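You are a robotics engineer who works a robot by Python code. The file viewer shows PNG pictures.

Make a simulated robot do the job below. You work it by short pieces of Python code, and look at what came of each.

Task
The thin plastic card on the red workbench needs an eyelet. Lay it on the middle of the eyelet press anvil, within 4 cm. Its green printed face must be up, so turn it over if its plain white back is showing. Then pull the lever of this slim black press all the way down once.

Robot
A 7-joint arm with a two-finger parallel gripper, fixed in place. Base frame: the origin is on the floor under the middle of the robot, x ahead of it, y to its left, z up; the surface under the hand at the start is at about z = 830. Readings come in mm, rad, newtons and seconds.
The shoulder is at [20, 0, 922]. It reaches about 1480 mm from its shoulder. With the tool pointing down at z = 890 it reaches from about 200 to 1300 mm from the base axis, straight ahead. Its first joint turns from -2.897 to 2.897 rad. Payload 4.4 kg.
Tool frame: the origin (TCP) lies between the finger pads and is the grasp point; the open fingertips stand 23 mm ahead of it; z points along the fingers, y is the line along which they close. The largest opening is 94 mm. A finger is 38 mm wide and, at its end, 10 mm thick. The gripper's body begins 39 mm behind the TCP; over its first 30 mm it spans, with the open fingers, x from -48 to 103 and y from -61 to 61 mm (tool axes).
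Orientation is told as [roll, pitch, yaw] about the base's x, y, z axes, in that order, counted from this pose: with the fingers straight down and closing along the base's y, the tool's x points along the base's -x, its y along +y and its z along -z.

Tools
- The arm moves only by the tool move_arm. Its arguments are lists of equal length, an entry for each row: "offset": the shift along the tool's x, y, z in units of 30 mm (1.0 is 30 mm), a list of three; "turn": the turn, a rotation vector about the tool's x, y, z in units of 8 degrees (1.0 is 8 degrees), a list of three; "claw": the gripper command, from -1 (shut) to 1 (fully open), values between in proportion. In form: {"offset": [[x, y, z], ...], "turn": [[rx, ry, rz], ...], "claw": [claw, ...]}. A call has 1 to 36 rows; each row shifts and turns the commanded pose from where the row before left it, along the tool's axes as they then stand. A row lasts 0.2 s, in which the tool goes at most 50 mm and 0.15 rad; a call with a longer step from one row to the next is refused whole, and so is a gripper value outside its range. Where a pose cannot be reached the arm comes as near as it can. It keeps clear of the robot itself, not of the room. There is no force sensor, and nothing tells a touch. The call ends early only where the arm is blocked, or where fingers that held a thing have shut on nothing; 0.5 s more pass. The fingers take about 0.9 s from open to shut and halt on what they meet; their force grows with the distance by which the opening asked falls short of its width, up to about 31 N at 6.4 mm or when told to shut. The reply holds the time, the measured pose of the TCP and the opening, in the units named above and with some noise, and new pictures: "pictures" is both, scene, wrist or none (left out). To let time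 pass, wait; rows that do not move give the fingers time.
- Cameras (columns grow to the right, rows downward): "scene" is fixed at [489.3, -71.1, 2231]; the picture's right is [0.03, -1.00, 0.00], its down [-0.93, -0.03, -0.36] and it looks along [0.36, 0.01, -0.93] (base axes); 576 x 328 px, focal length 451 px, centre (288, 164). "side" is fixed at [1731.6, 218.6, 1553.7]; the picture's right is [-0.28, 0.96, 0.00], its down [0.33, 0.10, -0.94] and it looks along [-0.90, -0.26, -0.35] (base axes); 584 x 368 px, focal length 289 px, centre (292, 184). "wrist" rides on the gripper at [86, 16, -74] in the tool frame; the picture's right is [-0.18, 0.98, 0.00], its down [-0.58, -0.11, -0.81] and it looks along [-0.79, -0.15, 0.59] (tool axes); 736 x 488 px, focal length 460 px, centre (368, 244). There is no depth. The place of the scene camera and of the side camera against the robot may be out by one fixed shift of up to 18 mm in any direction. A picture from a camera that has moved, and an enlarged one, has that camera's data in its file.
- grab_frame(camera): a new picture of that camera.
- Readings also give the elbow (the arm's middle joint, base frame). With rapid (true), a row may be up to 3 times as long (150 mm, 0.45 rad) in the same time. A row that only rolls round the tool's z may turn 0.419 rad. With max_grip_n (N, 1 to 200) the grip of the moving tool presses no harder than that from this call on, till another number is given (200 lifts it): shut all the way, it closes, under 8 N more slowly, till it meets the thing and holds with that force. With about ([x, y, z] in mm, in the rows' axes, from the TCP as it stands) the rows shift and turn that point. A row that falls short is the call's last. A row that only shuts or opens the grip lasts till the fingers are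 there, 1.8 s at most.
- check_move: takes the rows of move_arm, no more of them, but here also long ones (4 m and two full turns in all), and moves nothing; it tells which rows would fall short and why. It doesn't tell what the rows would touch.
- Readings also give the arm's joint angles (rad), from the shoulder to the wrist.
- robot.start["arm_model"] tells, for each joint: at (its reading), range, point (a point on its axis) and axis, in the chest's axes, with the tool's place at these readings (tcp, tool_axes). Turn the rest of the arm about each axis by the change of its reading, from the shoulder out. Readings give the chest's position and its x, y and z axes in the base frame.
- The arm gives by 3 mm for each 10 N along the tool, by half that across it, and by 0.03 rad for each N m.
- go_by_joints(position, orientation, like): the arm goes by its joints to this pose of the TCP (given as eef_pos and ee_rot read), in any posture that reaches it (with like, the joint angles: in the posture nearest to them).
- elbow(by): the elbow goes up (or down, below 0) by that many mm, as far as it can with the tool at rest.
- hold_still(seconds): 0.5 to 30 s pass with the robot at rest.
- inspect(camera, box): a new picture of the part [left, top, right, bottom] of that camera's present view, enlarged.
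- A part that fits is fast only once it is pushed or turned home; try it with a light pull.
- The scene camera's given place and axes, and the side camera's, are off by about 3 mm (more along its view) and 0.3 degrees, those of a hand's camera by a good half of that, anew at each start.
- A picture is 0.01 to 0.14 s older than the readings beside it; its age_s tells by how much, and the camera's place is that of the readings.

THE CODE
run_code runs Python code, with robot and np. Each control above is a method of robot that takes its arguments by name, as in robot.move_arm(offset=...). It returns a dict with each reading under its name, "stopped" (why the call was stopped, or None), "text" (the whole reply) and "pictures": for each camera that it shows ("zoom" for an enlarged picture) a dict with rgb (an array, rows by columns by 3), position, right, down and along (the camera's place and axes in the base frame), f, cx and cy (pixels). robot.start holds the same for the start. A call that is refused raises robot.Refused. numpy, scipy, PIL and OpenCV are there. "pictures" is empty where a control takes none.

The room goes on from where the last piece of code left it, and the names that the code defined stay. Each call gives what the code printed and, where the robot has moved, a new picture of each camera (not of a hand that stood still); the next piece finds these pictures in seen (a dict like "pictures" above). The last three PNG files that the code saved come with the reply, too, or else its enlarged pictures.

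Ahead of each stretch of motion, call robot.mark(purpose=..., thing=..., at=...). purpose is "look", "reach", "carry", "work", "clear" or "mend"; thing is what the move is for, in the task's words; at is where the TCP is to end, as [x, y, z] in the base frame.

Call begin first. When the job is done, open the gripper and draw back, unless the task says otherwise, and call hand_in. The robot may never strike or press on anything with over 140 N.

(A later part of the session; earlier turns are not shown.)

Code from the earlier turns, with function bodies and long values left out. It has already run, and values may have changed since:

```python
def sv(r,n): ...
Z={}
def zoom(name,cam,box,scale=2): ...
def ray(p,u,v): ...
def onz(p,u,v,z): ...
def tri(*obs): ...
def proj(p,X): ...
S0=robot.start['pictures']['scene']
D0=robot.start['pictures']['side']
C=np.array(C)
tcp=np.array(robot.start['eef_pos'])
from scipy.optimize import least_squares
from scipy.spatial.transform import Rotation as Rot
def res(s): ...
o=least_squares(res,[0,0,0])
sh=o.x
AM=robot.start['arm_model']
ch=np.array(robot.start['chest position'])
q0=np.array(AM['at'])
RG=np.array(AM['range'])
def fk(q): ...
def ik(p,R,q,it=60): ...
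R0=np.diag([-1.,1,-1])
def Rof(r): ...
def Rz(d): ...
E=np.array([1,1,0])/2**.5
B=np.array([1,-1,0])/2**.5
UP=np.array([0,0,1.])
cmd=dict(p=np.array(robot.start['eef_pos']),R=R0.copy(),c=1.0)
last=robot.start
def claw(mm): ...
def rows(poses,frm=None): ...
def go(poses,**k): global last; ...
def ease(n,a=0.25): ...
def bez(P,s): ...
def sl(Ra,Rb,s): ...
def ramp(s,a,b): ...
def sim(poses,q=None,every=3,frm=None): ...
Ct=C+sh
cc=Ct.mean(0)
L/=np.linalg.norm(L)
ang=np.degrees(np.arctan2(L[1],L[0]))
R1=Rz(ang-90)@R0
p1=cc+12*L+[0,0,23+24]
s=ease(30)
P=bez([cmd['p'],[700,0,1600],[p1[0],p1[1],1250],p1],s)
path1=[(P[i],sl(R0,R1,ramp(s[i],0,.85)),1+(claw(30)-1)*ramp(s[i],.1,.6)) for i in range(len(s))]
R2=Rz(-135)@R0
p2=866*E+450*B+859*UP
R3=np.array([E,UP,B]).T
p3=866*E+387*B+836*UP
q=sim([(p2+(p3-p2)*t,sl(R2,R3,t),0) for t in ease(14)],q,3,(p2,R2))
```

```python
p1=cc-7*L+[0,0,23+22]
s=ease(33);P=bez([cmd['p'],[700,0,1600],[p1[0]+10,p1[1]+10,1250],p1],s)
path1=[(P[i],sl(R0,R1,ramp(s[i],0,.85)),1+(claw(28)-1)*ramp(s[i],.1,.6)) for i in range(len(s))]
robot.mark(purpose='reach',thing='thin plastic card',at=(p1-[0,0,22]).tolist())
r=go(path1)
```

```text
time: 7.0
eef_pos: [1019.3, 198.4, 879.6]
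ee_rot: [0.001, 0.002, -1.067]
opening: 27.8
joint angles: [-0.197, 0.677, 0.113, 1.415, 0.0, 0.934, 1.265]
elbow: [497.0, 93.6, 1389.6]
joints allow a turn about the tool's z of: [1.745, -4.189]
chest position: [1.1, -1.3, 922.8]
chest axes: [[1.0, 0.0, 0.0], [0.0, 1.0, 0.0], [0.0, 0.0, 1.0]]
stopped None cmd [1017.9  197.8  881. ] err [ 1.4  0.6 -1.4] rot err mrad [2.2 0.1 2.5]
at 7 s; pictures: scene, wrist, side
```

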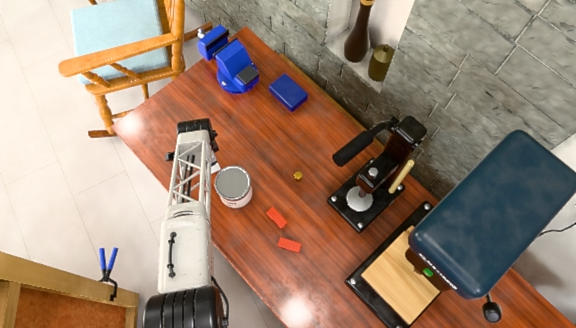

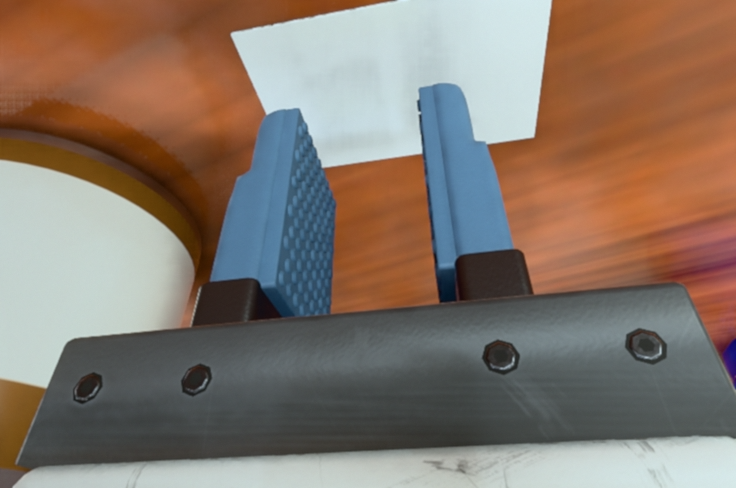

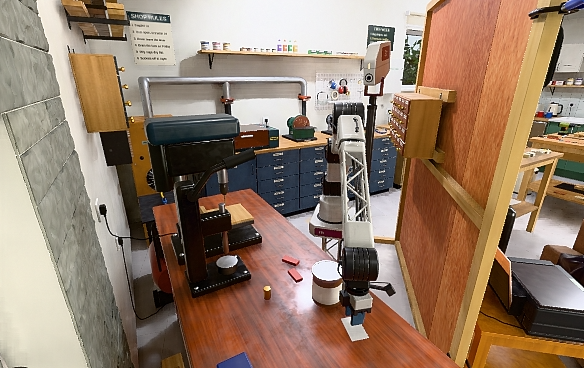

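```python
import cv2
from scipy import ndimage as ndi
W1=seen['wrist']
def edgepts(p,a,b,n=15,w=6,ch=2):
    im=ndi.gaussian_filter(p['rgb'][...,ch].astype(float),0.8);a=np.array(a,float);b=np.array(b,float)
    d=(b-a)/np.linalg.norm(b-a);nn=np.array([-d[1],d[0]]);out=[]
    for t in np.linspace(0,1,n):
        c=a+(b-a)*t;k=np.arange(-w,w+.01,.1);pts=c+k[:,None]*nn
        v=ndi.map_coordinates(im,[pts[:,1]-.5,pts[:,0]-.5],order=3,mode='nearest');g=abs(np.gradient(v));out.append(pts[g.argmax()])
    return np.array(out)
eds={(3,0):edgepts(W1,(240,31),(385,4)),(3,2):edgepts(W1,(235,41),(262,103)),(2,1):np.r_[edgepts(W1,(335,166),(412,155)),edgepts(W1,(495,143),(528,139),5)],(0,1):edgepts(W1,(551,5),(536,130))}
def cardc(x):
    l=np.array([np.cos(x[3]),np.sin(x[3]),0]);w=np.array([-l[1],l[0],0]);c=x[:3]
    return np.array([c+42.9*l+27*w,c+42.9*l-27*w,c-42.9*l-27*w,c-42.9*l+27*w])
def res(x):
    K=cardc(x);r=[]
    for (i,j),pts in eds.items():
        a,b=proj(W1,K[i]),proj(W1,K[j]);d=(b-a)/np.linalg.norm(b-a);r+=list((pts-a)@np.array([-d[1],d[0]]))
    return r
o=least_squares(res,np.r_[cc,np.radians(ang)]);print(o.x[:3],np.degrees(o.x[3]),np.std(o.fun),'shift',o.x[:3]-C.mean(0))
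print(W1['position'],Rof(last['ee_rot']).T@(W1['position']-last['eef_pos']))
p=zoom('d_h','side',[310,280,408,345])
T=np.array(last['eef_pos']);Rm=Rof(last['ee_rot'])
for sy in(-24,-14,14,24):
    print(sy,[proj(p,T+Rm@[sx,sy,23]-(o.x[:3]-C.mean(0))) for sx in(-16,16)],[proj(W1,T+Rm@[sx,sy,23]) for sx in(14,16,19)])
zoom('d_h2','side',[290,230,420,345])
for i in range(5):print(robot.grab_frame(camera='wrist')['text'])
```

```text
[1026.   204.   833.7] 28.954376785967376 0.27500652880136356 shift [-7.6 -9.8 -3.3]
[990.3 282.6 954.8] [ 87.9  15.3 -75. ]
-24 [array([423.4, 396. ]), array([532., 376.])] [array([273.9, 123.6]), array([271.2, 117.6]), array([267.1, 108.3])]
-14 [array([437.8, 423.8]), array([547.3, 403.3])] [array([310.1, 117.9]), array([307.9, 111.8]), array([304.5, 102.2])]
14 [array([479.5, 504.6]), array([592. , 482.9])] [array([416.5, 101.2]), array([415.7,  94.6]), array([414.5,  84.4])]
24 [array([495. , 534.6]), array([608.5, 512.5])] [array([456.4,  95. ]), array([456.1,  88.2]), array([455.7,  77.7])]
taken
taken
taken
taken
taken
at 7 s; pictures: d_h.png, d_h2.png
```

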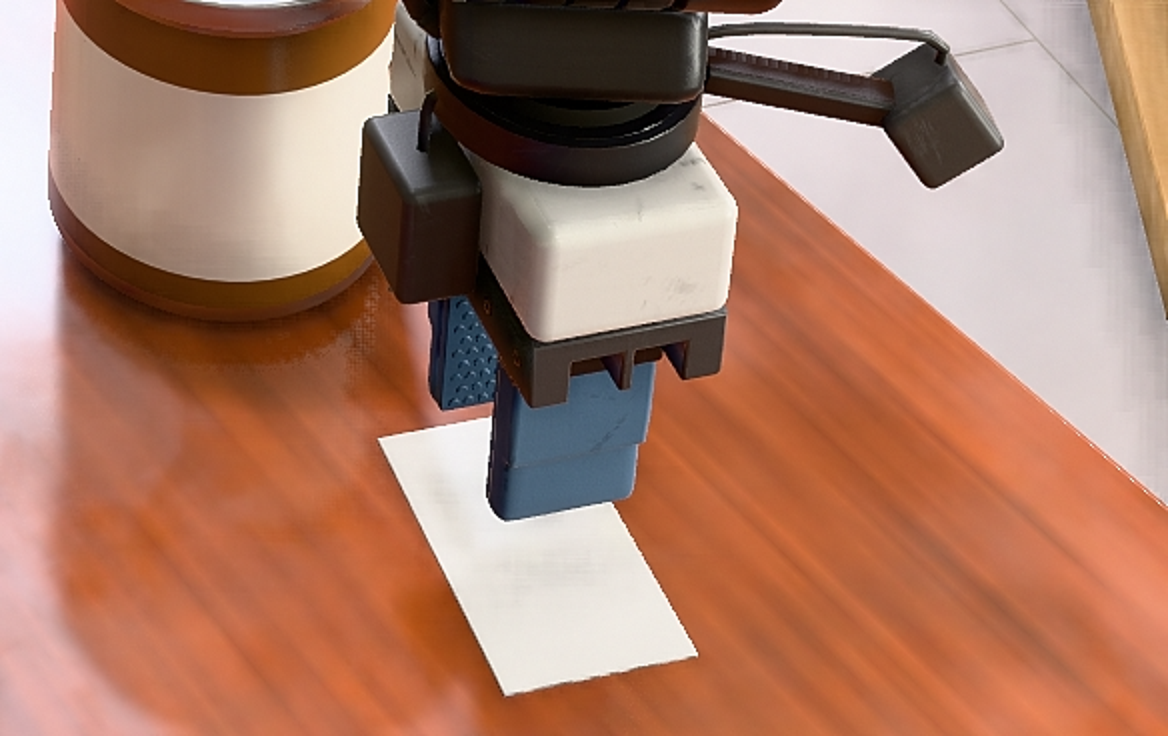

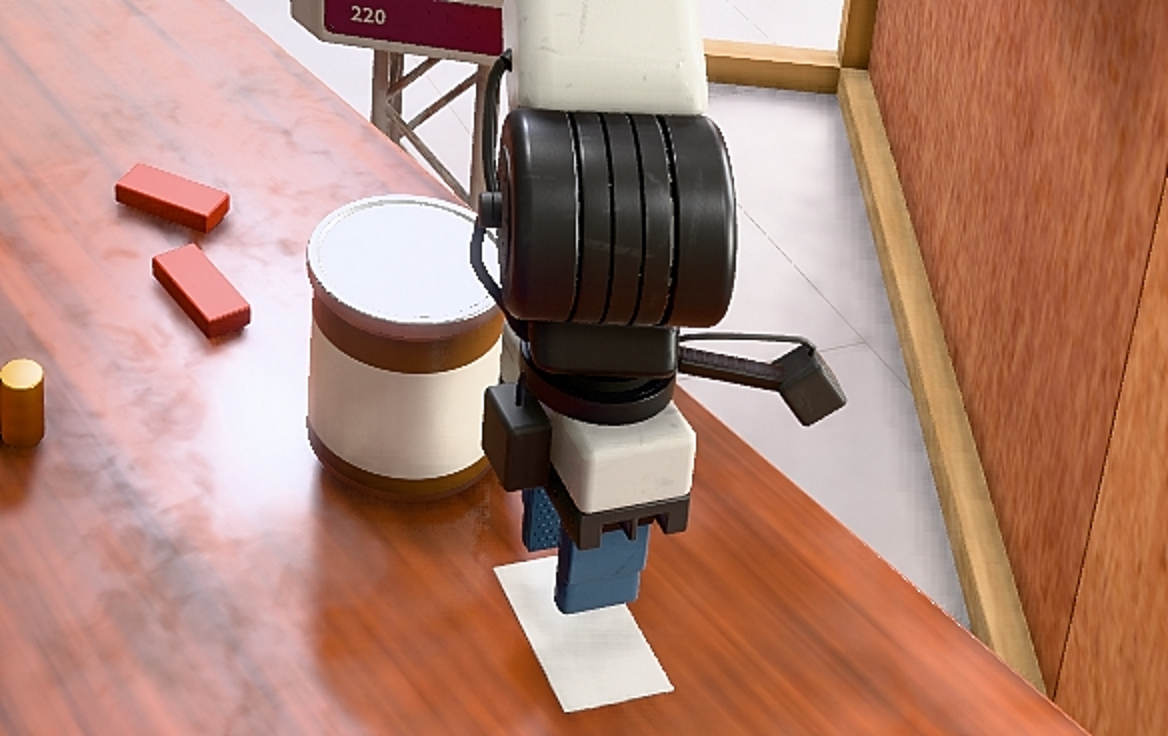

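```python
sh=np.array([-7.6,-11.3,-3.3]);cc=C.mean(0)+sh
pp=cc-8*L;pp[2]=855.5;pp[:2]-=[0.8,0.3]
a=cmd['p'].copy()
r=go([(a+(pp-a)*t,R1,claw(28)) for t in (.3,.65,.88,1)])
zoom('d_h','side',[310,280,408,345]);
```

```text
time: 8.1
eef_pos: [1017.5, 199.3, 855.5]
ee_rot: [-0.001, 0.002, -1.067]
opening: 27.8
joint angles: [-0.197, 0.693, 0.127, 1.415, 0.0, 0.906, 1.265]
elbow: [507.0, 97.3, 1375.2]
joints allow a turn about the tool's z of: [1.745, -4.189]
chest position: [1.1, -1.3, 922.8]
chest axes: [[1.0, 0.0, 0.0], [0.0, 1.0, 0.0], [0.0, 0.0, 1.0]]
stopped None cmd [1018.2  198.3  855.5] err [-0.7  1.   0. ] rot err mrad [1.3 1.8 2.5]
at 8 s; pictures: scene, wrist, side, d_h.png
```

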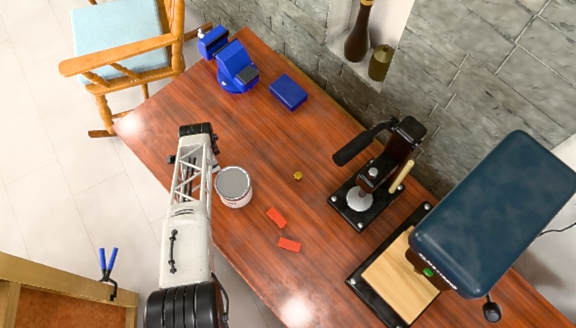

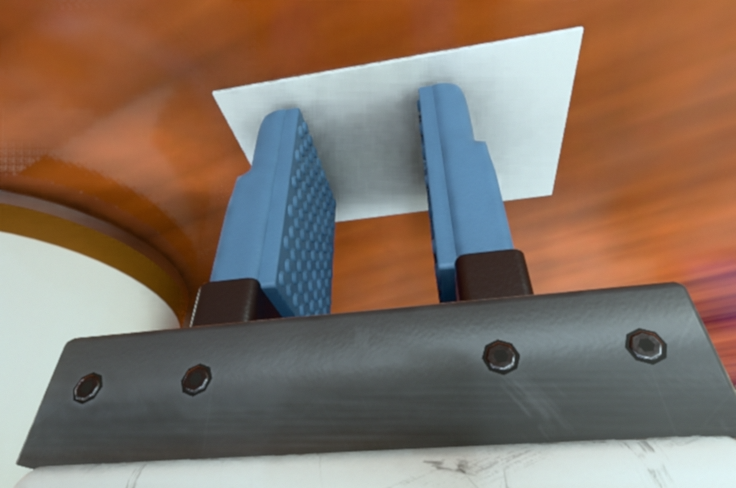

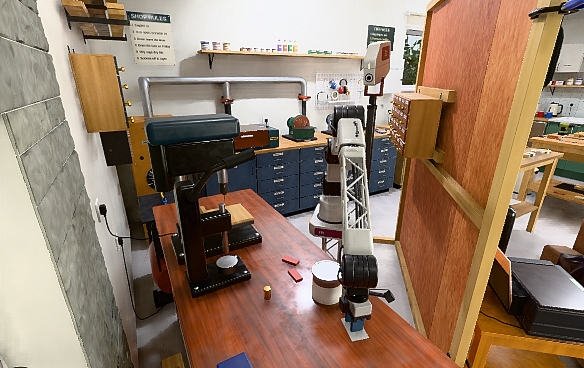

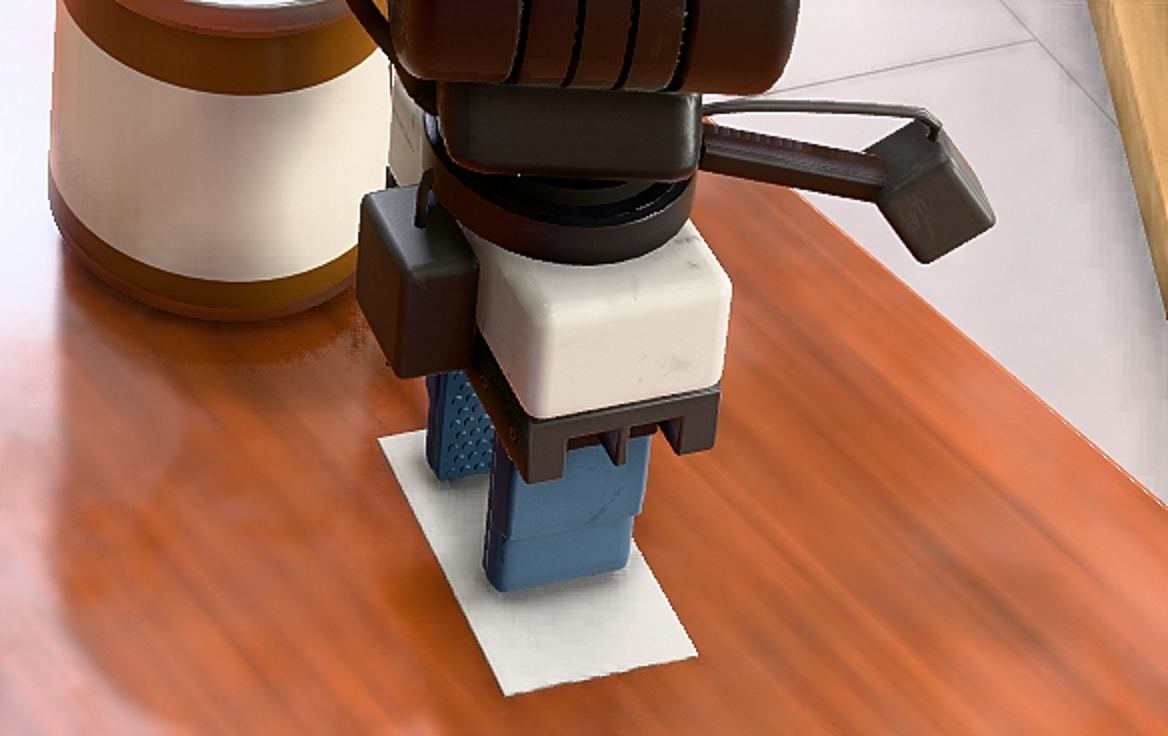

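```python
W2=seen['wrist']
def fitcard(W,eds,x0):
    def res(x):
        K=cardc(x);r=[]
        for (i,j),pts in eds.items():
            a,b=proj(W,K[i]),proj(W,K[j]);d=(b-a)/np.linalg.norm(b-a);r+=list((pts-a)@np.array([-d[1],d[0]]))
        return r
    o=least_squares(res,x0);print(o.x[:3],np.degrees(o.x[3]).round(2),np.std(o.fun).round(2),'cam above',(W['position'][2]-o.x[2]).round(2));return o.x
x1=fitcard(W1,eds,np.r_[cc,np.radians(ang)])
eds2={(3,0):edgepts(W2,(225,89),(570,29)),(3,2):edgepts(W2,(217,99),(247,158)),(2,1):np.r_[edgepts(W2,(345,221),(420,211)),edgepts(W2,(510,200),(546,195),5)],(0,1):edgepts(W2,(582,36),(553,186))}
x2=fitcard(W2,eds2,x1)
print(W2['position'],Rof(last['ee_rot']).T@(W2['position']-last['eef_pos']))
print(proj(Z['d_h'],p1+R1@[-16,22,23]-sh),proj(Z['d_h'],pp+R1@[-16,22,23]-sh))
print(fk(last['joint angles'])[0],fk([-0.197, 0.677, 0.113, 1.415, 0.0, 0.934, 1.265])[0])
zoom('w_t','wrist',[240,40,500,212],1);
```

```text
[1026.   204.   833.7] 28.95 0.28 cam above 121.13
[1026.8  203.3  833.2] 29.29 0.4 cam above 95.42
[991.  282.3 928.6] [ 85.6  16.8 -72.9]
[495.8 520.8] [490.8 596.1]
[1019.5  197.9  854.5] [1019.9  198.   882.1]
at 8 s; pictures: w_t.png
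```

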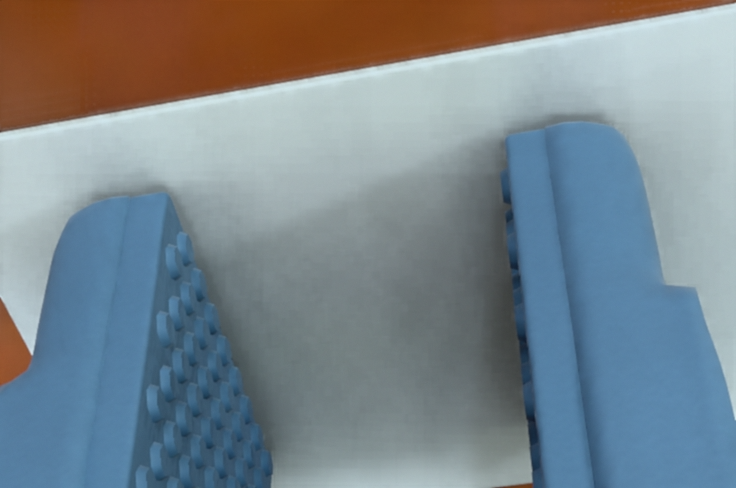

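```python
zs=853.5
pa=pp.copy();pa[2]=zs
pb=866*E+446*B+zs*UP;R2=Rz(45)@R0
robot.mark(purpose='work',thing='thin plastic card',at=pb.tolist())
def slide(t):return (pa+(pb-pa)*t,sl(R1,R2,t),claw(28))
r=go([slide(0),slide(0)]+[slide(.3*t) for t in ease(7)])
zoom('d_h','side',[320,270,430,345]);
```

```text
time: 10.3
eef_pos: [993.0, 230.6, 853.5]
ee_rot: [0.0, -0.002, -0.511]
opening: 27.8
joint angles: [-0.232, 0.658, 0.148, 1.452, -0.002, 0.883, 0.745]
elbow: [493.6, 111.0, 1390.0]
joints allow a turn about the tool's z of: [2.269, -3.665]
chest position: [1.1, -1.3, 922.8]
chest axes: [[1.0, 0.0, 0.0], [0.0, 1.0, 0.0], [0.0, 0.0, 1.0]]
stopped None cmd [991.  227.9 853.5] err [2.  2.7 0. ] rot err mrad [-1.  -1.7  2.1]
at 10 s; pictures: scene, wrist, side, d_h.png
```

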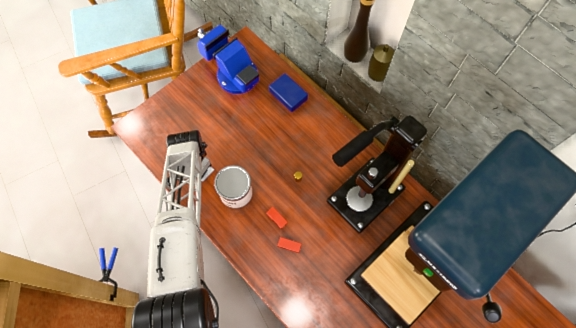

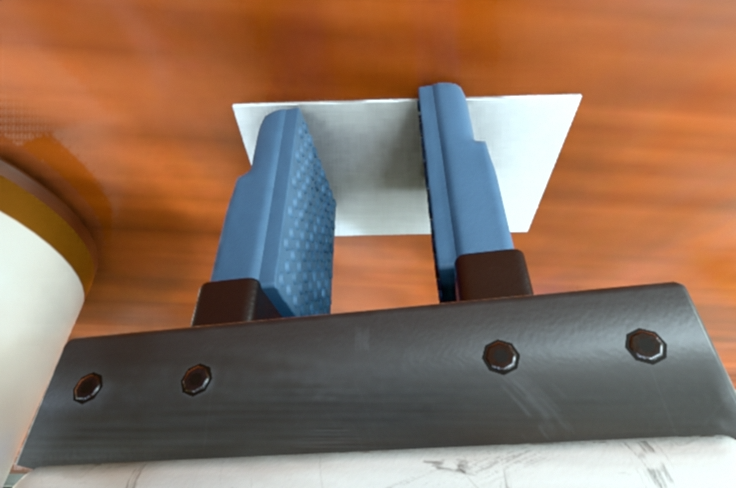

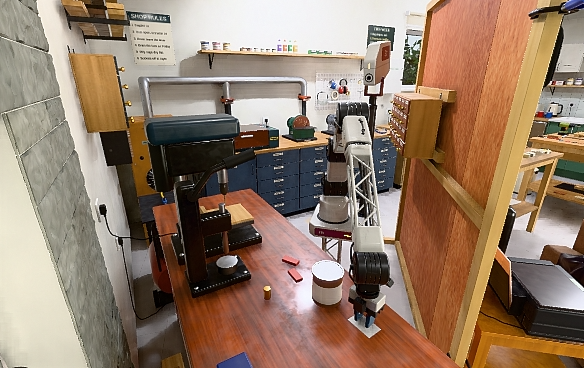

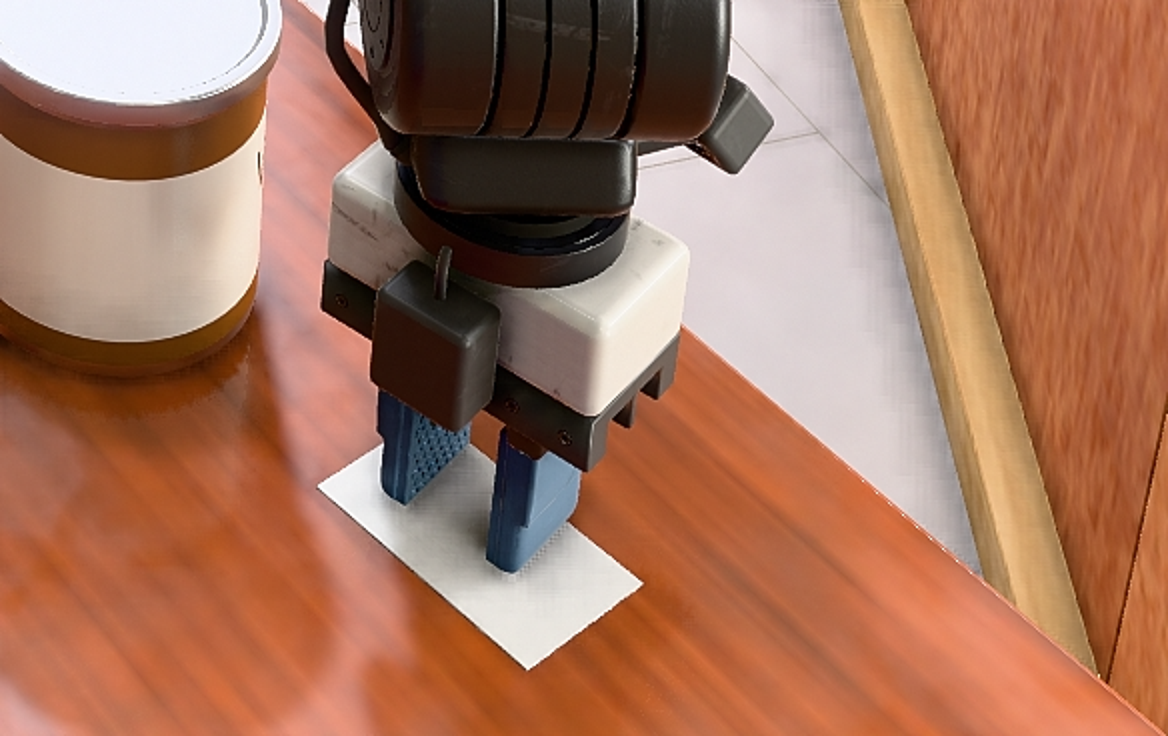

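```python
W3=seen['wrist']
eds3={(3,0):np.r_[edgepts(W3,(240,103),(410,98)),edgepts(W3,(480,97),(572,94))],(3,2):edgepts(W3,(235,110),(249,158)),(2,1):np.r_[edgepts(W3,(345,236),(422,234)),edgepts(W3,(514,232),(522,232),3)],(0,1):edgepts(W3,(579,102),(531,224))}
x3=fitcard(W3,eds3,np.r_[1005,230,833,np.radians(50)])
print('card in tool',cmd['R'].T@(x3[:3]-W3['position'])+[86,16,-74], 'before',R1.T@(x2[:3]-W2['position'])+[86,16,-74])
print(W3['position'],fk(last['joint angles'])[0])
for uv in[(317,487),(528,668),(643,583)]:print(onz(Z['d_h'],*uv,836.9)+sh)
```

```text
[1002.9  231.5  833.5] 52.01 0.44 cam above 94.69
card in tool [-10.5   8.1  20.7] before [-0.5  9.5 21.4]
[922.7 285.8 928.2] [992.5 227.8 853.9]
[998.9 181.4 833.6]
[1050.7  248.9  833.6]
[1009.1  281.8  833.6]
at 10 s; pictures: none, as the robot has not moved
```

```python
zs=851.8
pa=cmd['p'].copy();pa[2]=zs;Ra=cmd['R'].copy()
pb=866*E+448*B+zs*UP;R2=Rz(53.6)@R0
def slide(t):return (pa+(pb-pa)*t,sl(Ra,R2,t),claw(28))
r=go([slide(0),slide(0)]+[slide(.55*t) for t in ease(10)])
zoom('d_h','side',[340,260,450,335]);
```

```text
time: 13.0
eef_pos: [958.0, 264.9, 853.5]
ee_rot: [-0.002, -0.001, 0.284]
opening: 27.8
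joint angles: [-0.276, 0.616, 0.173, 1.492, -0.002, 0.857, -0.009]
elbow: [469.6, 127.7, 1399.4]
joints allow a turn about the tool's z of: [2.967, -2.967]
chest position: [1.1, -1.3, 922.8]
chest axes: [[1.0, 0.0, 0.0], [0.0, 1.0, 0.0], [0.0, 0.0, 1.0]]
stopped None cmd [957.  265.1 851.8] err [ 1.  -0.2  1.7] rot err mrad [-1.6 -1.5  0.4]
at 13 s; pictures: scene, wrist, side, d_h.png
```

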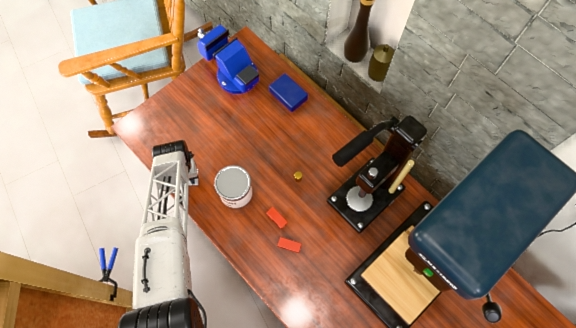

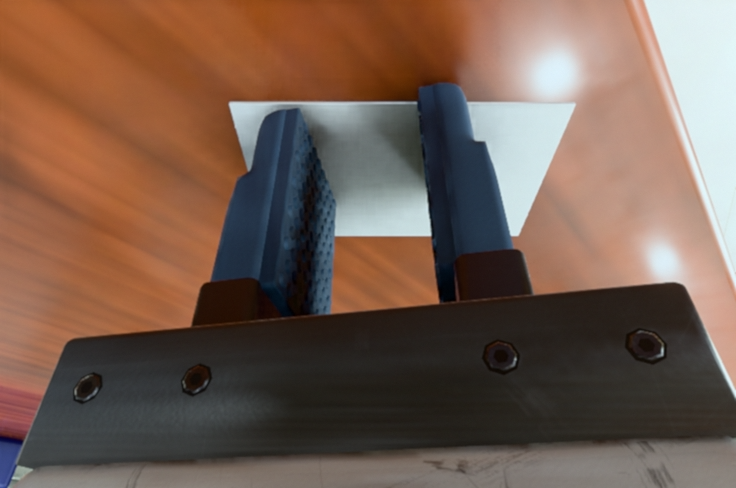

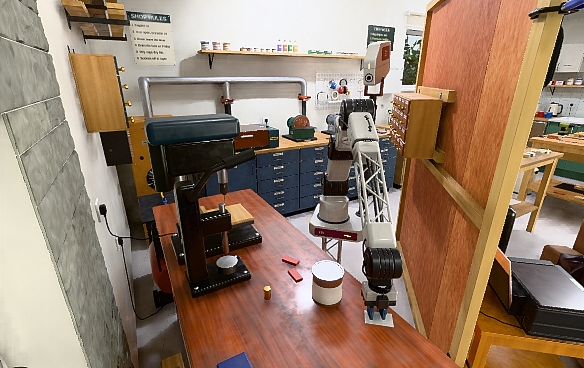

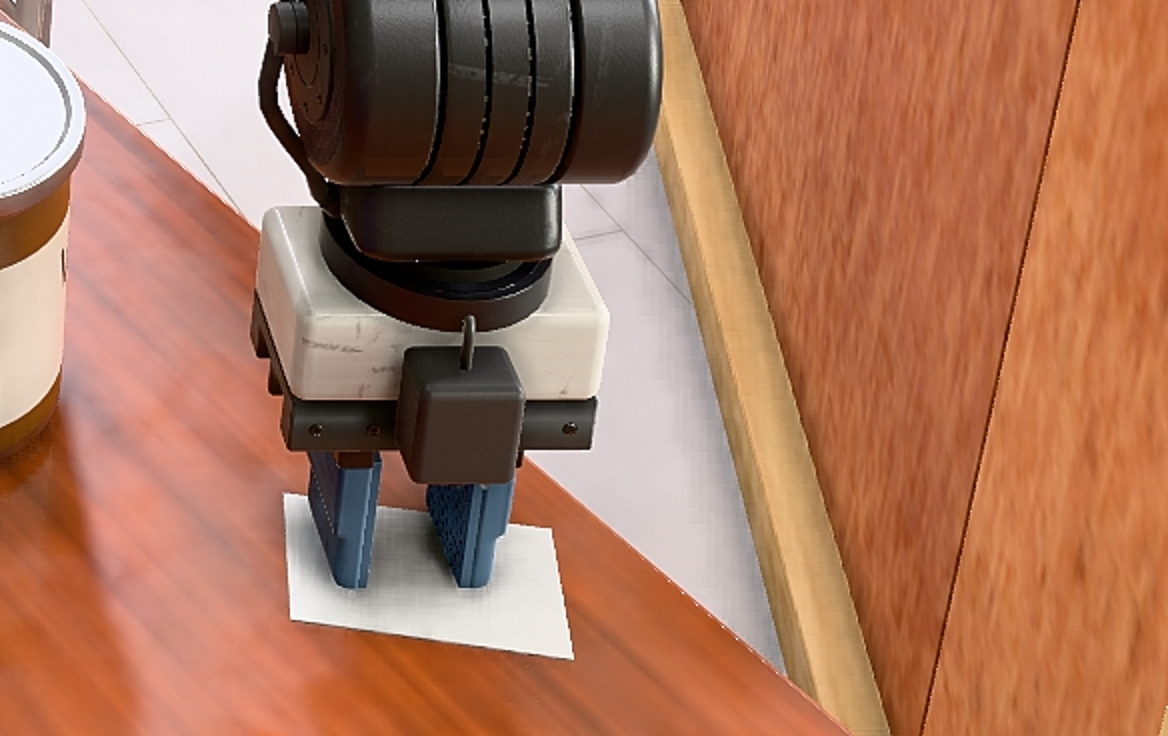

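```python
W4=seen['wrist']
eds4={(3,0):np.r_[edgepts(W4,(238,101),(410,102)),edgepts(W4,(480,102),(566,103))],(3,2):edgepts(W4,(231,108),(245,160)),(2,1):edgepts(W4,(345,236),(422,236)),(0,1):edgepts(W4,(572,110),(524,224))}
x4=fitcard(W4,eds4,np.r_[965,275,833,np.radians(96)])
eb=[onz(W4,u,v,x4[2]-2)@B for u,v in edgepts(W4,(647,10),(730,250),4,w=8)];print('edge b',eb)
off=cmd['R'].T@(x4[:3]-W4['position'])+[86,16,-74];print(off)
dyaw=135-np.degrees(x4[3]);R2=Rz(dyaw)@cmd['R']
tcp_w=W4['position']-cmd['R']@[86,16,-74]
db=(np.mean(eb)+17-(R2@off)@B)-tcp_w@B
pa=cmd['p'].copy();Ra=cmd['R'].copy();pb=pa+db*B;print(dyaw,db,pb@B)
assert 440<pb@B<455
r=go([slide(t) for t in ease(9)])
zoom('d_h','side',[340,260,450,335]);
```

```text
[966.1 274.2 834.2] 95.48 0.58 cam above 94.44
edge b [np.float64(419.73722123346556), np.float64(419.5577839847668), np.float64(419.85446563964217), np.float64(420.77382891786016)]
[-11.4   6.4  20.4]
39.52052545187972 -43.96465127616574 445.2569996332303
time: 15.1
eef_pos: [926.1, 297.1, 854.3]
ee_rot: [-0.001, -0.001, 0.975]
opening: 27.8
joint angles: [-0.318, 0.579, 0.195, 1.529, 0.0, 0.836, -0.658]
elbow: [451.6, 143.5, 1413.7]
joints allow a turn about the tool's z of: [3.665, -2.269]
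chest position: [1.1, -1.3, 922.8]
chest axes: [[1.0, 0.0, 0.0], [0.0, 1.0, 0.0], [0.0, 0.0, 1.0]]
stopped None cmd [925.9 296.2 851.8] err [0.2 0.9 2.5] rot err mrad [ 0.3 -1.4  1.6]
at 15 s; pictures: scene, wrist, side, d_h.png
```

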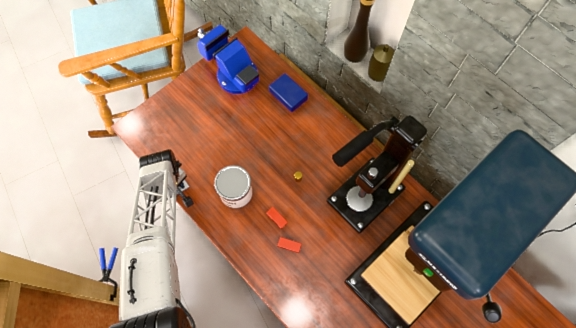

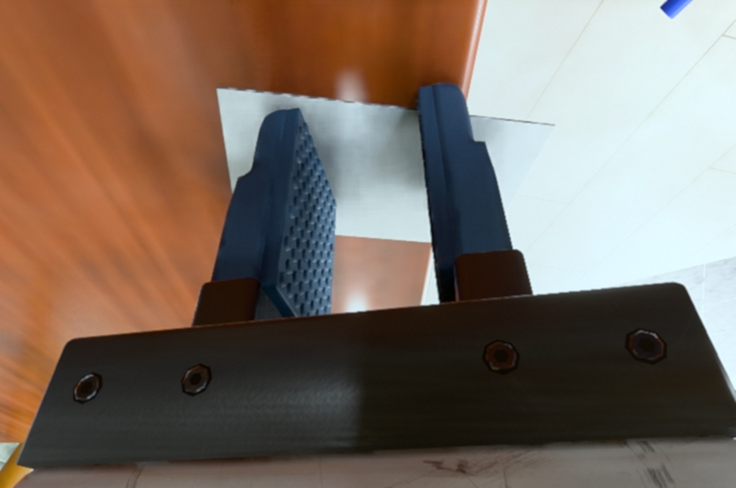

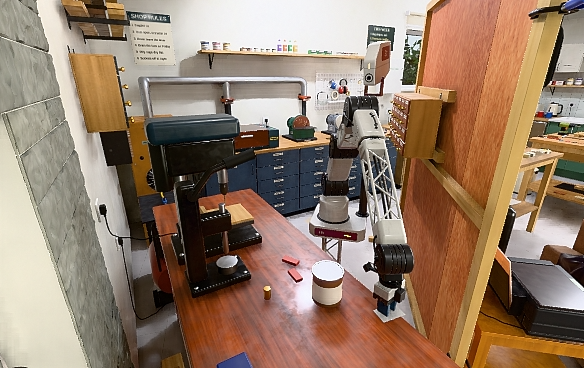

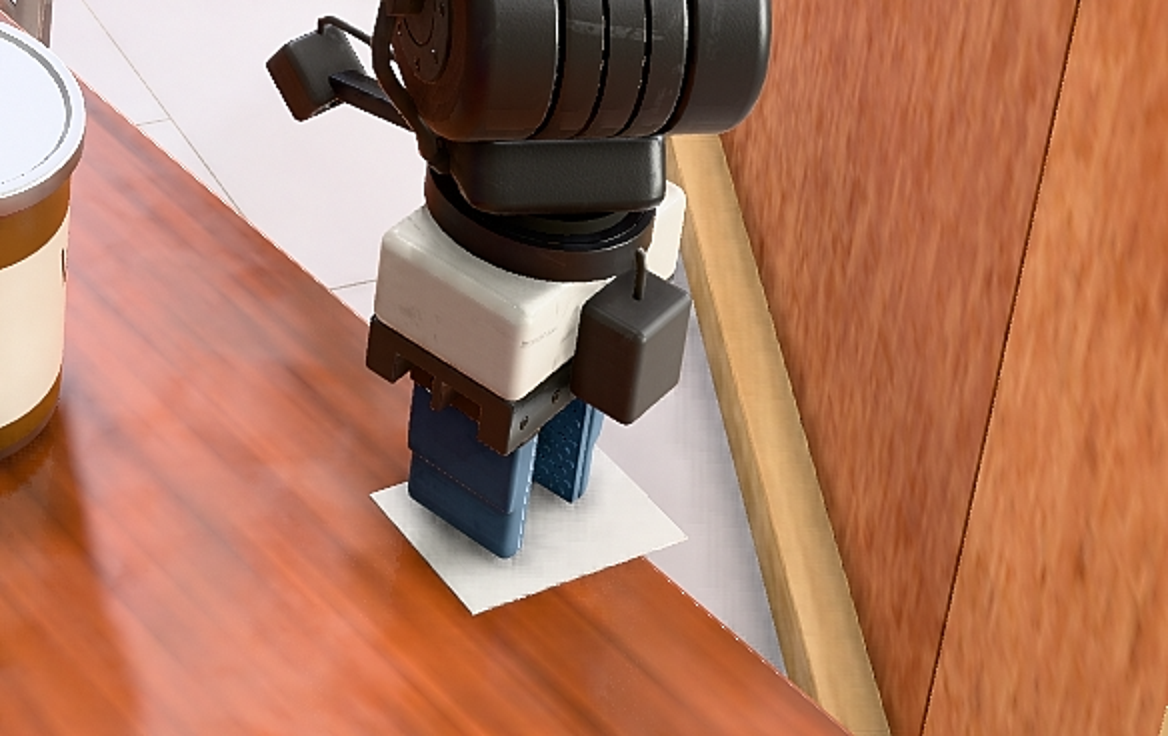

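```python
W5=seen['wrist']
AB=np.array([E,B,UP])
K=np.array([onz(Z['d_h'],*uv,836.9) for uv in[(369,494),(474,614),(689,538)]])
print('side (cam coords a,b)',K@AB.T,'edge',AB@onz(Z['d_h'],645,556,836.9))
print('side+sh',(K+sh)@AB.T)
zc=W5['position'][2]-94.5
Kw=np.array([onz(W5,*uv,zc) for uv in[(217,87),(555,125),(470,90),(487,0)]]);print(Kw@AB.T,'tcp_w',AB@(W5['position']-cmd['R']@[86,16,-74]),AB@cmd['p'])
d=Kw[1]-Kw[0];print(np.degrees(np.arctan2(d[1],d[0])));d=K[2]-K[1];print(np.degrees(np.arctan2(d[1],d[0])))
print(AB@onz(Z['d_h'],512,557,836.9),AB@onz(Z['d_h'],573,502,836.9),AB@onz(Z['d_h'],409,496,836.9))
print([AB@(cmd['p']+cmd['R']@v) for v in ([-18,-21,23],[-18,15,23],[18,-22,23])])
```

```text
side (cam coords a,b) [[857.6 478.3 836.9]
 [911.2 485.  836.9]
 [922.5 400.2 836.9]] edge [920.8 418.8 836.9]
side+sh [[844.3 480.9 833.6]
 [897.9 487.6 833.6]
 [909.1 402.9 833.6]]
[[842.4 478.5 832.8]
 [853.2 394.6 832.8]
 [842.9 418.3 832.8]
 [821.8 418.8 832.8]] tcp_w [863.7 442.5 853.3] [864.2 445.3 851.8]
127.61774195751708
127.43439145824384
[900.3 456.9 836.9] [893.1 421.5 836.9] [864.7 467.2 836.9]
[array([885.8, 462.5, 828.8]), array([879.1, 427.2, 828.8]), array([850.6, 470.2, 828.8])]
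at 15 s; pictures: none, as the robot has not moved
```

```python
def ab(a,b,z):return a*E+b*B+z*UP
def boxpts(x,y,z,n=5):return np.array(np.meshgrid(np.linspace(*x,n),np.linspace(*y,n),np.linspace(*z,n))).reshape(3,-1).T
def hand(c):
    h=(c+1)*47/2;P=[]
    for s_ in(-1,1):P+=[boxpts((-19,19),(s_*h,s_*(h+10)),(0,23)),boxpts((-19,19),(s_*h,s_*(h+14)),(-39,2))]
    P+=[boxpts((-48,26),(-51,51),(-110,-39)),boxpts((26,106),(-2,34),(-108,-62))]
    u=Rot.random(200,random_state=1).apply([0,0,1]);P.append(u*68+[0,0,-177])
    return np.vstack(P)
def dbox(P,lo,hi):
    d=np.maximum(np.array(lo)-P,P-np.array(hi));return (np.linalg.norm(np.maximum(d,0),axis=1)+np.minimum(d.max(1),0)).min()
OBS=dict(bench=([-400,421,760],[1195,1040,831]),tin=([663,525,830],[773,636,942]),post=([860,-50,0],[945,40,2000]))
def clear(poses,obs,extra=None):
    out={}
    for i,(P,Q,c) in enumerate(poses):
        H=hand(c)
        if extra is not None:H=np.vstack([H,extra])
        X=(H@Q.T+P)@AB.T
        for k,(lo,hi) in obs.items():out.setdefault(k,[]).append(dbox(X,lo,hi))
    for k,v in out.items():print(k,'min',round(min(v),1),'at',int(np.argmin(v)),np.round(v).astype(int).tolist() if min(v)<25 else '')
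D=np.array([np.cos(np.radians(-52.5)),np.sin(np.radians(-52.5)),0])
R3=np.array([np.cross(-UP,D),-UP,D]).T
cend=ab(880.8,395.7,831)
pa=cmd['p'].copy();Ra=cmd['R'].copy();pe=pa-5*B
pre=cend-D*(23+12)
fin=[(pa-2.5*B,Ra,claw(28)),(pe,Ra,claw(28)),(pe,Ra,claw(28))]
s=ease(20);P=bez([pe,pe+55*UP,pre-D*35+105*UP,pre-D*28,pre],s)
swing=[(P[i],sl(Ra,R3,np.r_[0,0,0,0,ease(15,.2),1][i]),claw(28)) for i in range(20)]
sim(fin+swing);clear(swing,dict(OBS,card=([843,393,830],[909,485,831.5])))
print(robot.check_move(**rows(fin+swing))['text'])
```

```text
n 23 max step 11.700000000000001 max turn 0.133
0 [924.1 298.  851.8] wrist [ 924.1  298.  1028.8] [-0.32, 0.58, 0.2, 1.53, -0.0, 0.83, -0.65] 0.0
3 [922.4 299.8 853. ] wrist [ 922.4  299.8 1030. ] [-0.32, 0.58, 0.2, 1.53, 0.0, 0.83, -0.65] 0.0
6 [919.8 303.8 869.6] wrist [ 919.8  303.8 1046.6] [-0.33, 0.56, 0.19, 1.54, 0.0, 0.85, -0.65] 0.0
9 [906.5 325.  891.6] wrist [ 881.7  349.2 1065.1] [-0.39, 0.52, 0.2, 1.57, -0.26, 0.79, -0.38] 0.0
12 [888.4 354.  895.4] wrist [ 820.   425.1 1042.4] [-0.49, 0.49, 0.25, 1.6, -0.83, 0.82, 0.2] 0.0
15 [874.1 377.6 875.4] wrist [776.  487.5 973.4] [-0.57, 0.51, 0.33, 1.58, -1.25, 1.05, 0.64] 0.0
18 [873.3 381.  842.8] wrist [763.7 515.7 877.1] [-0.61, 0.59, 0.38, 1.53, -1.51, 1.37, 0.9] 0.0
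21 [880.6 371.7 831.1] wrist [772.9 512.1 831.1] [-0.6, 0.64, 0.4, 1.5, -1.62, 1.54, 0.98] 0.0
22 [881.3 370.8 831. ] wrist [773.6 511.2 831. ] [-0.6, 0.64, 0.4, 1.5, -1.62, 1.54, 0.98] 0.0
bench min -1.0 at 0 [-1, 2, 8, 16, 24, 32, 39, 46, 51, 56, 59, 60, 60, 58, 55, 50, 45, 40, 36, 35]
tin min 63.0 at 0 
post min 67.4 at 15 
card min 0.0 at 0 [0, 2, 8, 15, 23, 29, 33, 35, 37, 38, 39, 38, 35, 32, 28, 24, 20, 17, 15, 15]
every row is in reach
at 15 s; pictures: scene, wrist, side
```

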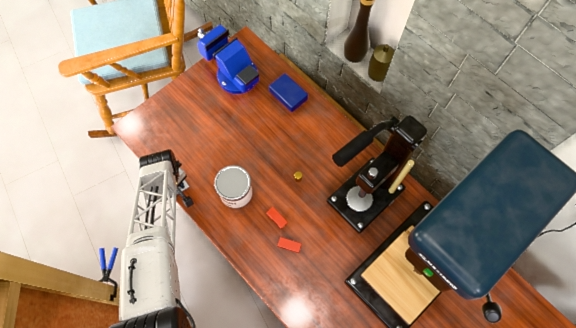

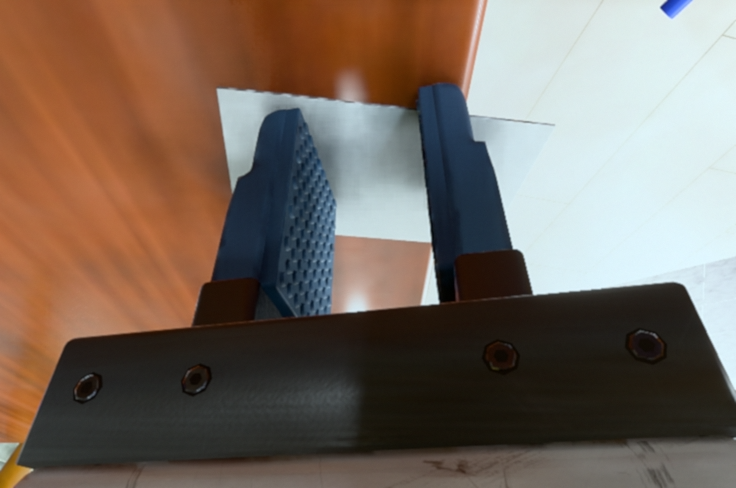

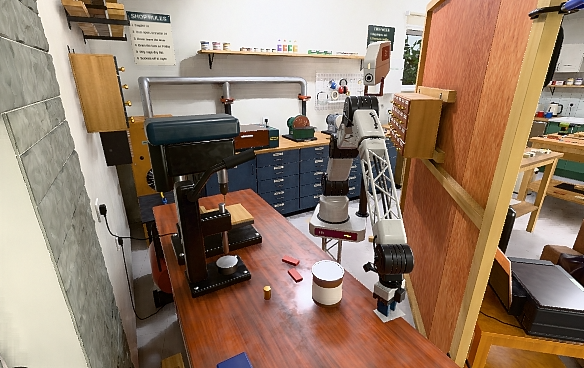

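```python
r=go(fin,pictures='none')
robot.mark(purpose='reach',thing='thin plastic card',at=(cend-D*8).tolist())
r=go(swing)
zoom('d_h','side',[350,265,460,340]);zoom('s_h','scene',[115,160,215,217]);
```

```text
time: 15.8
eef_pos: [923.3, 300.6, 854.6]
ee_rot: [-0.001, -0.001, 0.975]
opening: 27.8
joint angles: [-0.321, 0.578, 0.197, 1.532, -0.002, 0.833, -0.653]
elbow: [451.7, 144.5, 1414.8]
joints allow a turn about the tool's z of: [3.665, -2.269]
chest position: [1.1, -1.3, 922.8]
chest axes: [[1.0, -0.0001, 0.0], [0.0001, 1.0, 0.0], [0.0, 0.0, 1.0]]
stopped None cmd [922.4 299.8 851.8] err [0.9 0.8 2.8] rot err mrad [ 0.3 -1.4  1.6]
time: 20.1
eef_pos: [879.8, 373.0, 830.7]
ee_rot: [-1.572, 0.002, 0.658]
opening: 28.1
joint angles: [-0.597, 0.66, 0.37, 1.52, -1.621, 1.538, 0.979]
elbow: [452.0, 293.9, 1321.2]
joints allow a turn about the tool's z of: [2.094, -4.014]
chest position: [1.1, -1.3, 922.8]
chest axes: [[1.0, 0.0, 0.0], [0.0, 1.0, 0.0], [0.0, 0.0, 1.0]]
stopped None cmd [881.3 370.8 831. ] err [-1.5  2.2 -0.3] rot err mrad [-2.2  0.9  3.5]
at 20 s; pictures: scene, wrist, side, d_h.png, s_h.png
```

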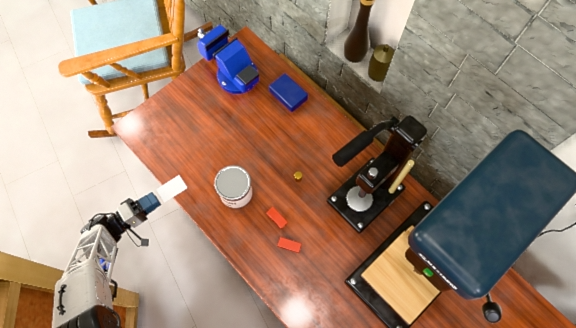

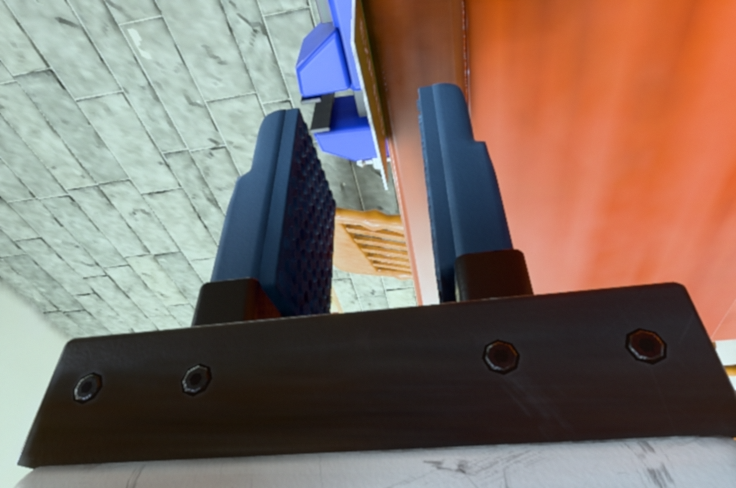

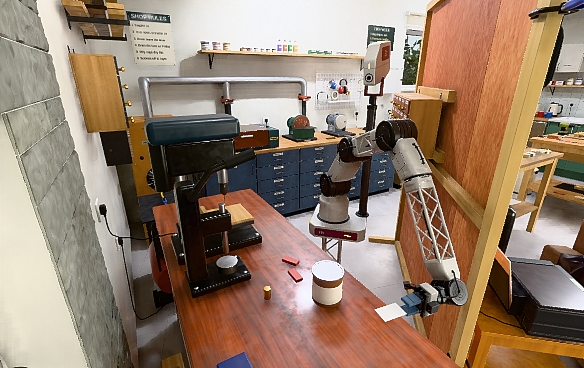

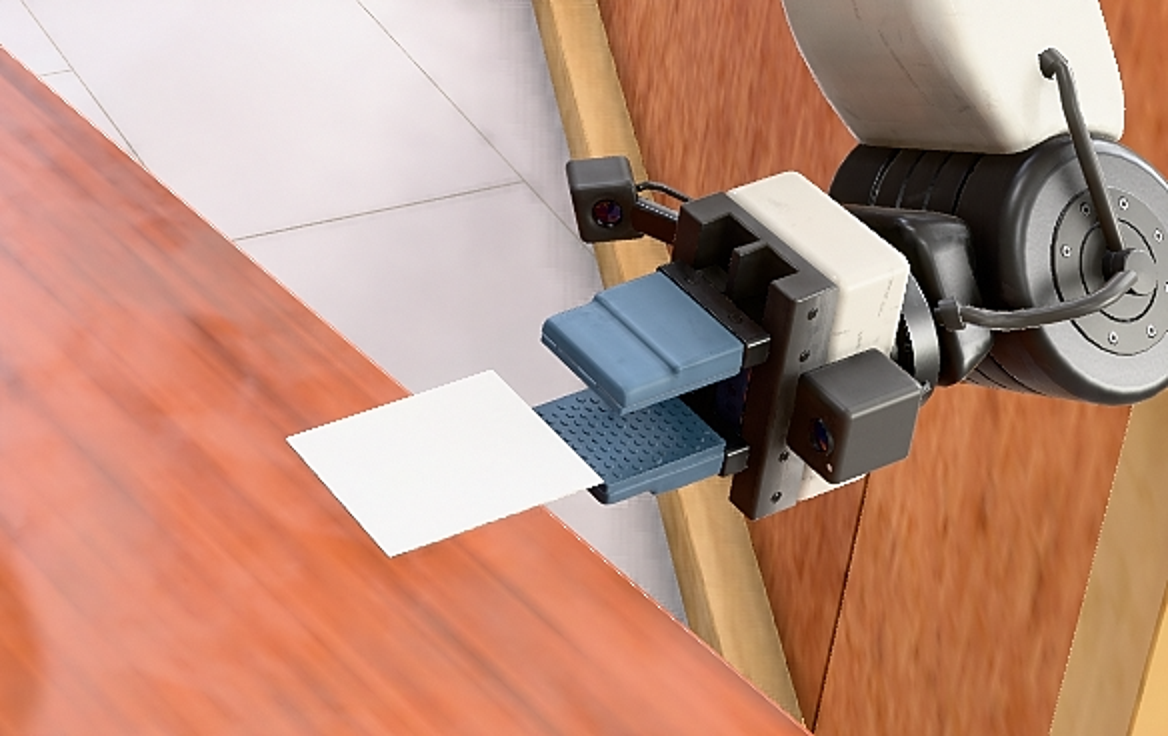

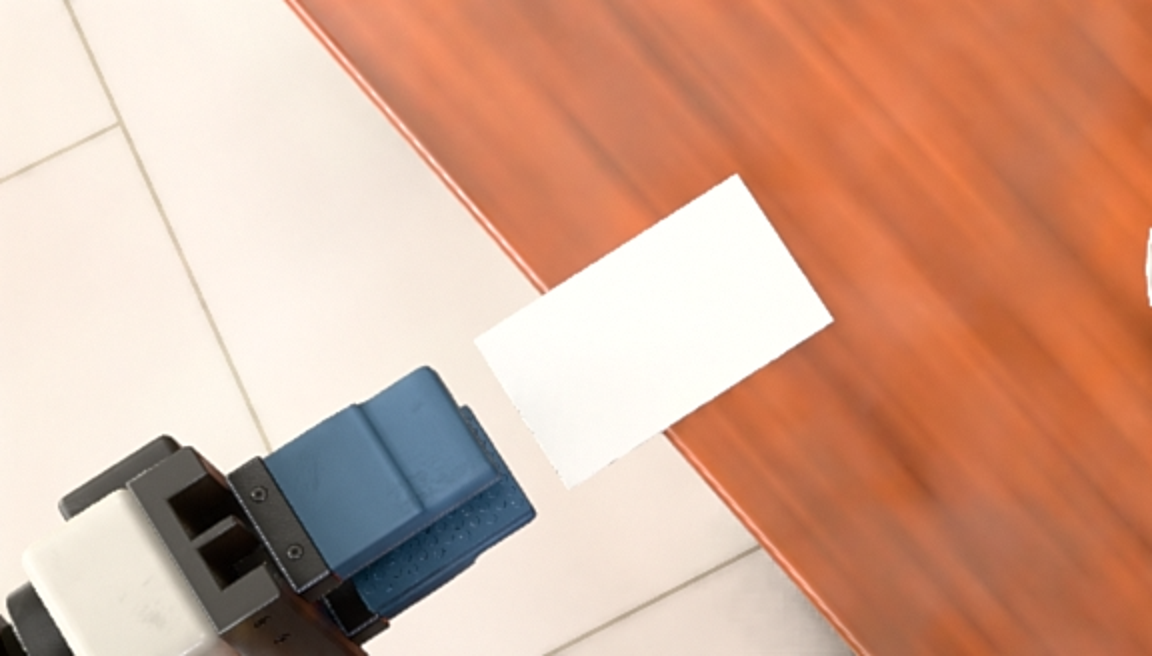

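```python
Sh,Dh=Z['s_h'],Z['d_h']
K=np.array([tri((Sh,*a),(Dh,*b))[0] for a,b in [((474,342),(604,484)),((568,490),(493,369)),((834,320),(286,438)),((738,173),(391,557))]])
print(K@AB.T)
f1,e=tri((Sh,499,478),(Dh,542,343));print('upper inner corner',AB@f1,e)
lo=[onz(Sh,*uv,f1[2]-28.5) for uv in[(535,512),(467,406)]];print(np.array(lo)@AB.T)
tipc=np.mean(lo,0)+[0,0,14.2];ce=K[:2].mean(0)
print('card end in tool',R3.T@(ce-tipc)+[0,0,23],'shift',cmd['p']+23*D-tipc)
print('edge',[R3.T@(onz(Sh,*uv,835)-tipc)+[0,0,23] for uv in [(540,296),(665,434)]])
p=zoom('w_t','wrist',[260,0,560,200],1)
def toolcam(p,Rm):
    q=dict(p);q['position']=np.array([86,16,-74.])
    for k in('right','down','along'):q[k]=Rm.T@p[k]
    return q
Wt=toolcam(seen['wrist'],Rof(last['ee_rot']))
for v in ([17,-14,23],[17,14,23],[27,0,37],[-27,0,37],[27,-1,37],[-27,-1,37]):print(v,proj(Wt,v),proj(toolcam(p,Rof(last['ee_rot'])),v))
```

```text
[[922.2 395.  836.2]
 [868.9 387.9 837.4]
 [857.5 473.  837.2]
 [911.  480.4 837.6]]
upper inner corner [878.5 376.6 851.4] [0.3, 0.3]
[[875.4 377.8 822.9]
 [913.6 382.7 822.9]]
card end in tool [-2.5  0.3 34. ] shift [ -6.  -11.1  -6.1]
edge [array([-30.4,   2.1,  56.8]), array([25.6,  2.1, 64.9])]
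[17, -14, 23] [300.6 106.7] [101.  260.3]
[17, 14, 23] [410.8  89. ] [369.8 217.1]
[27, 0, 37] [347.2  29.9] [214.8  73. ]
[-27, 0, 37] [381.8 179.7] [299.2 438.4]
[27, -1, 37] [343.3  30.6] [205.3  74.8]
[-27, -1, 37] [378.9 180. ] [292.1 439.3]
at 20 s; pictures: w_t.png
```

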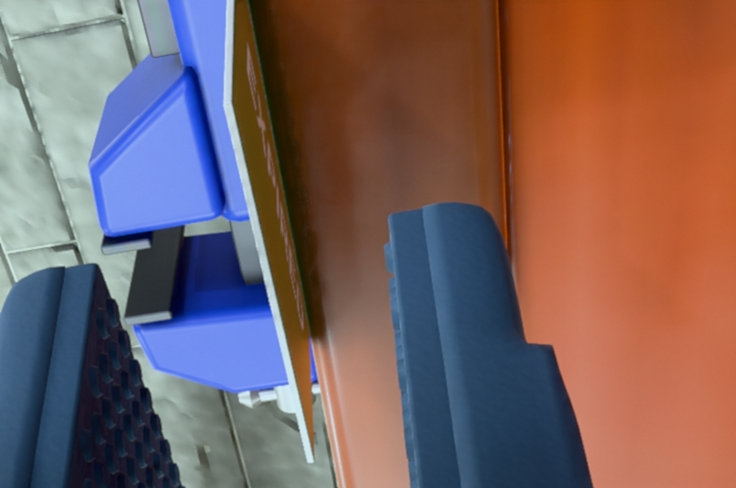

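```python
pa=cmd['p'].copy();pg=pa+R3@[-2.3,-0.2,26]
r=go([(pa+(pg-pa)*t,R3,claw(28)) for t in ease(5)]+[(pg,R3,-1),(pg,R3,-1)])
zoom('d_h','side',[350,265,460,340]);zoom('s_h','scene',[115,160,215,217]);
```

```text
time: 22.2
eef_pos: [898.8, 352.8, 831.3]
ee_rot: [-1.572, 0.002, 0.658]
opening: 0.1
joint angles: [-0.569, 0.663, 0.37, 1.513, -1.644, 1.52, 0.976]
elbow: [461.7, 282.9, 1322.5]
joints allow a turn about the tool's z of: [2.094, -4.014]
chest position: [1.1, -1.3, 922.8]
chest axes: [[1.0, 0.0, 0.0], [0.0, 1.0, 0.0], [0.0, 0.0, 1.0]]
stopped None cmd [899.  351.6 831.2] err [-0.2  1.2  0.1] rot err mrad [-2.2  0.9  3.5]
at 22 s; pictures: scene, wrist, side, d_h.png, s_h.png
```

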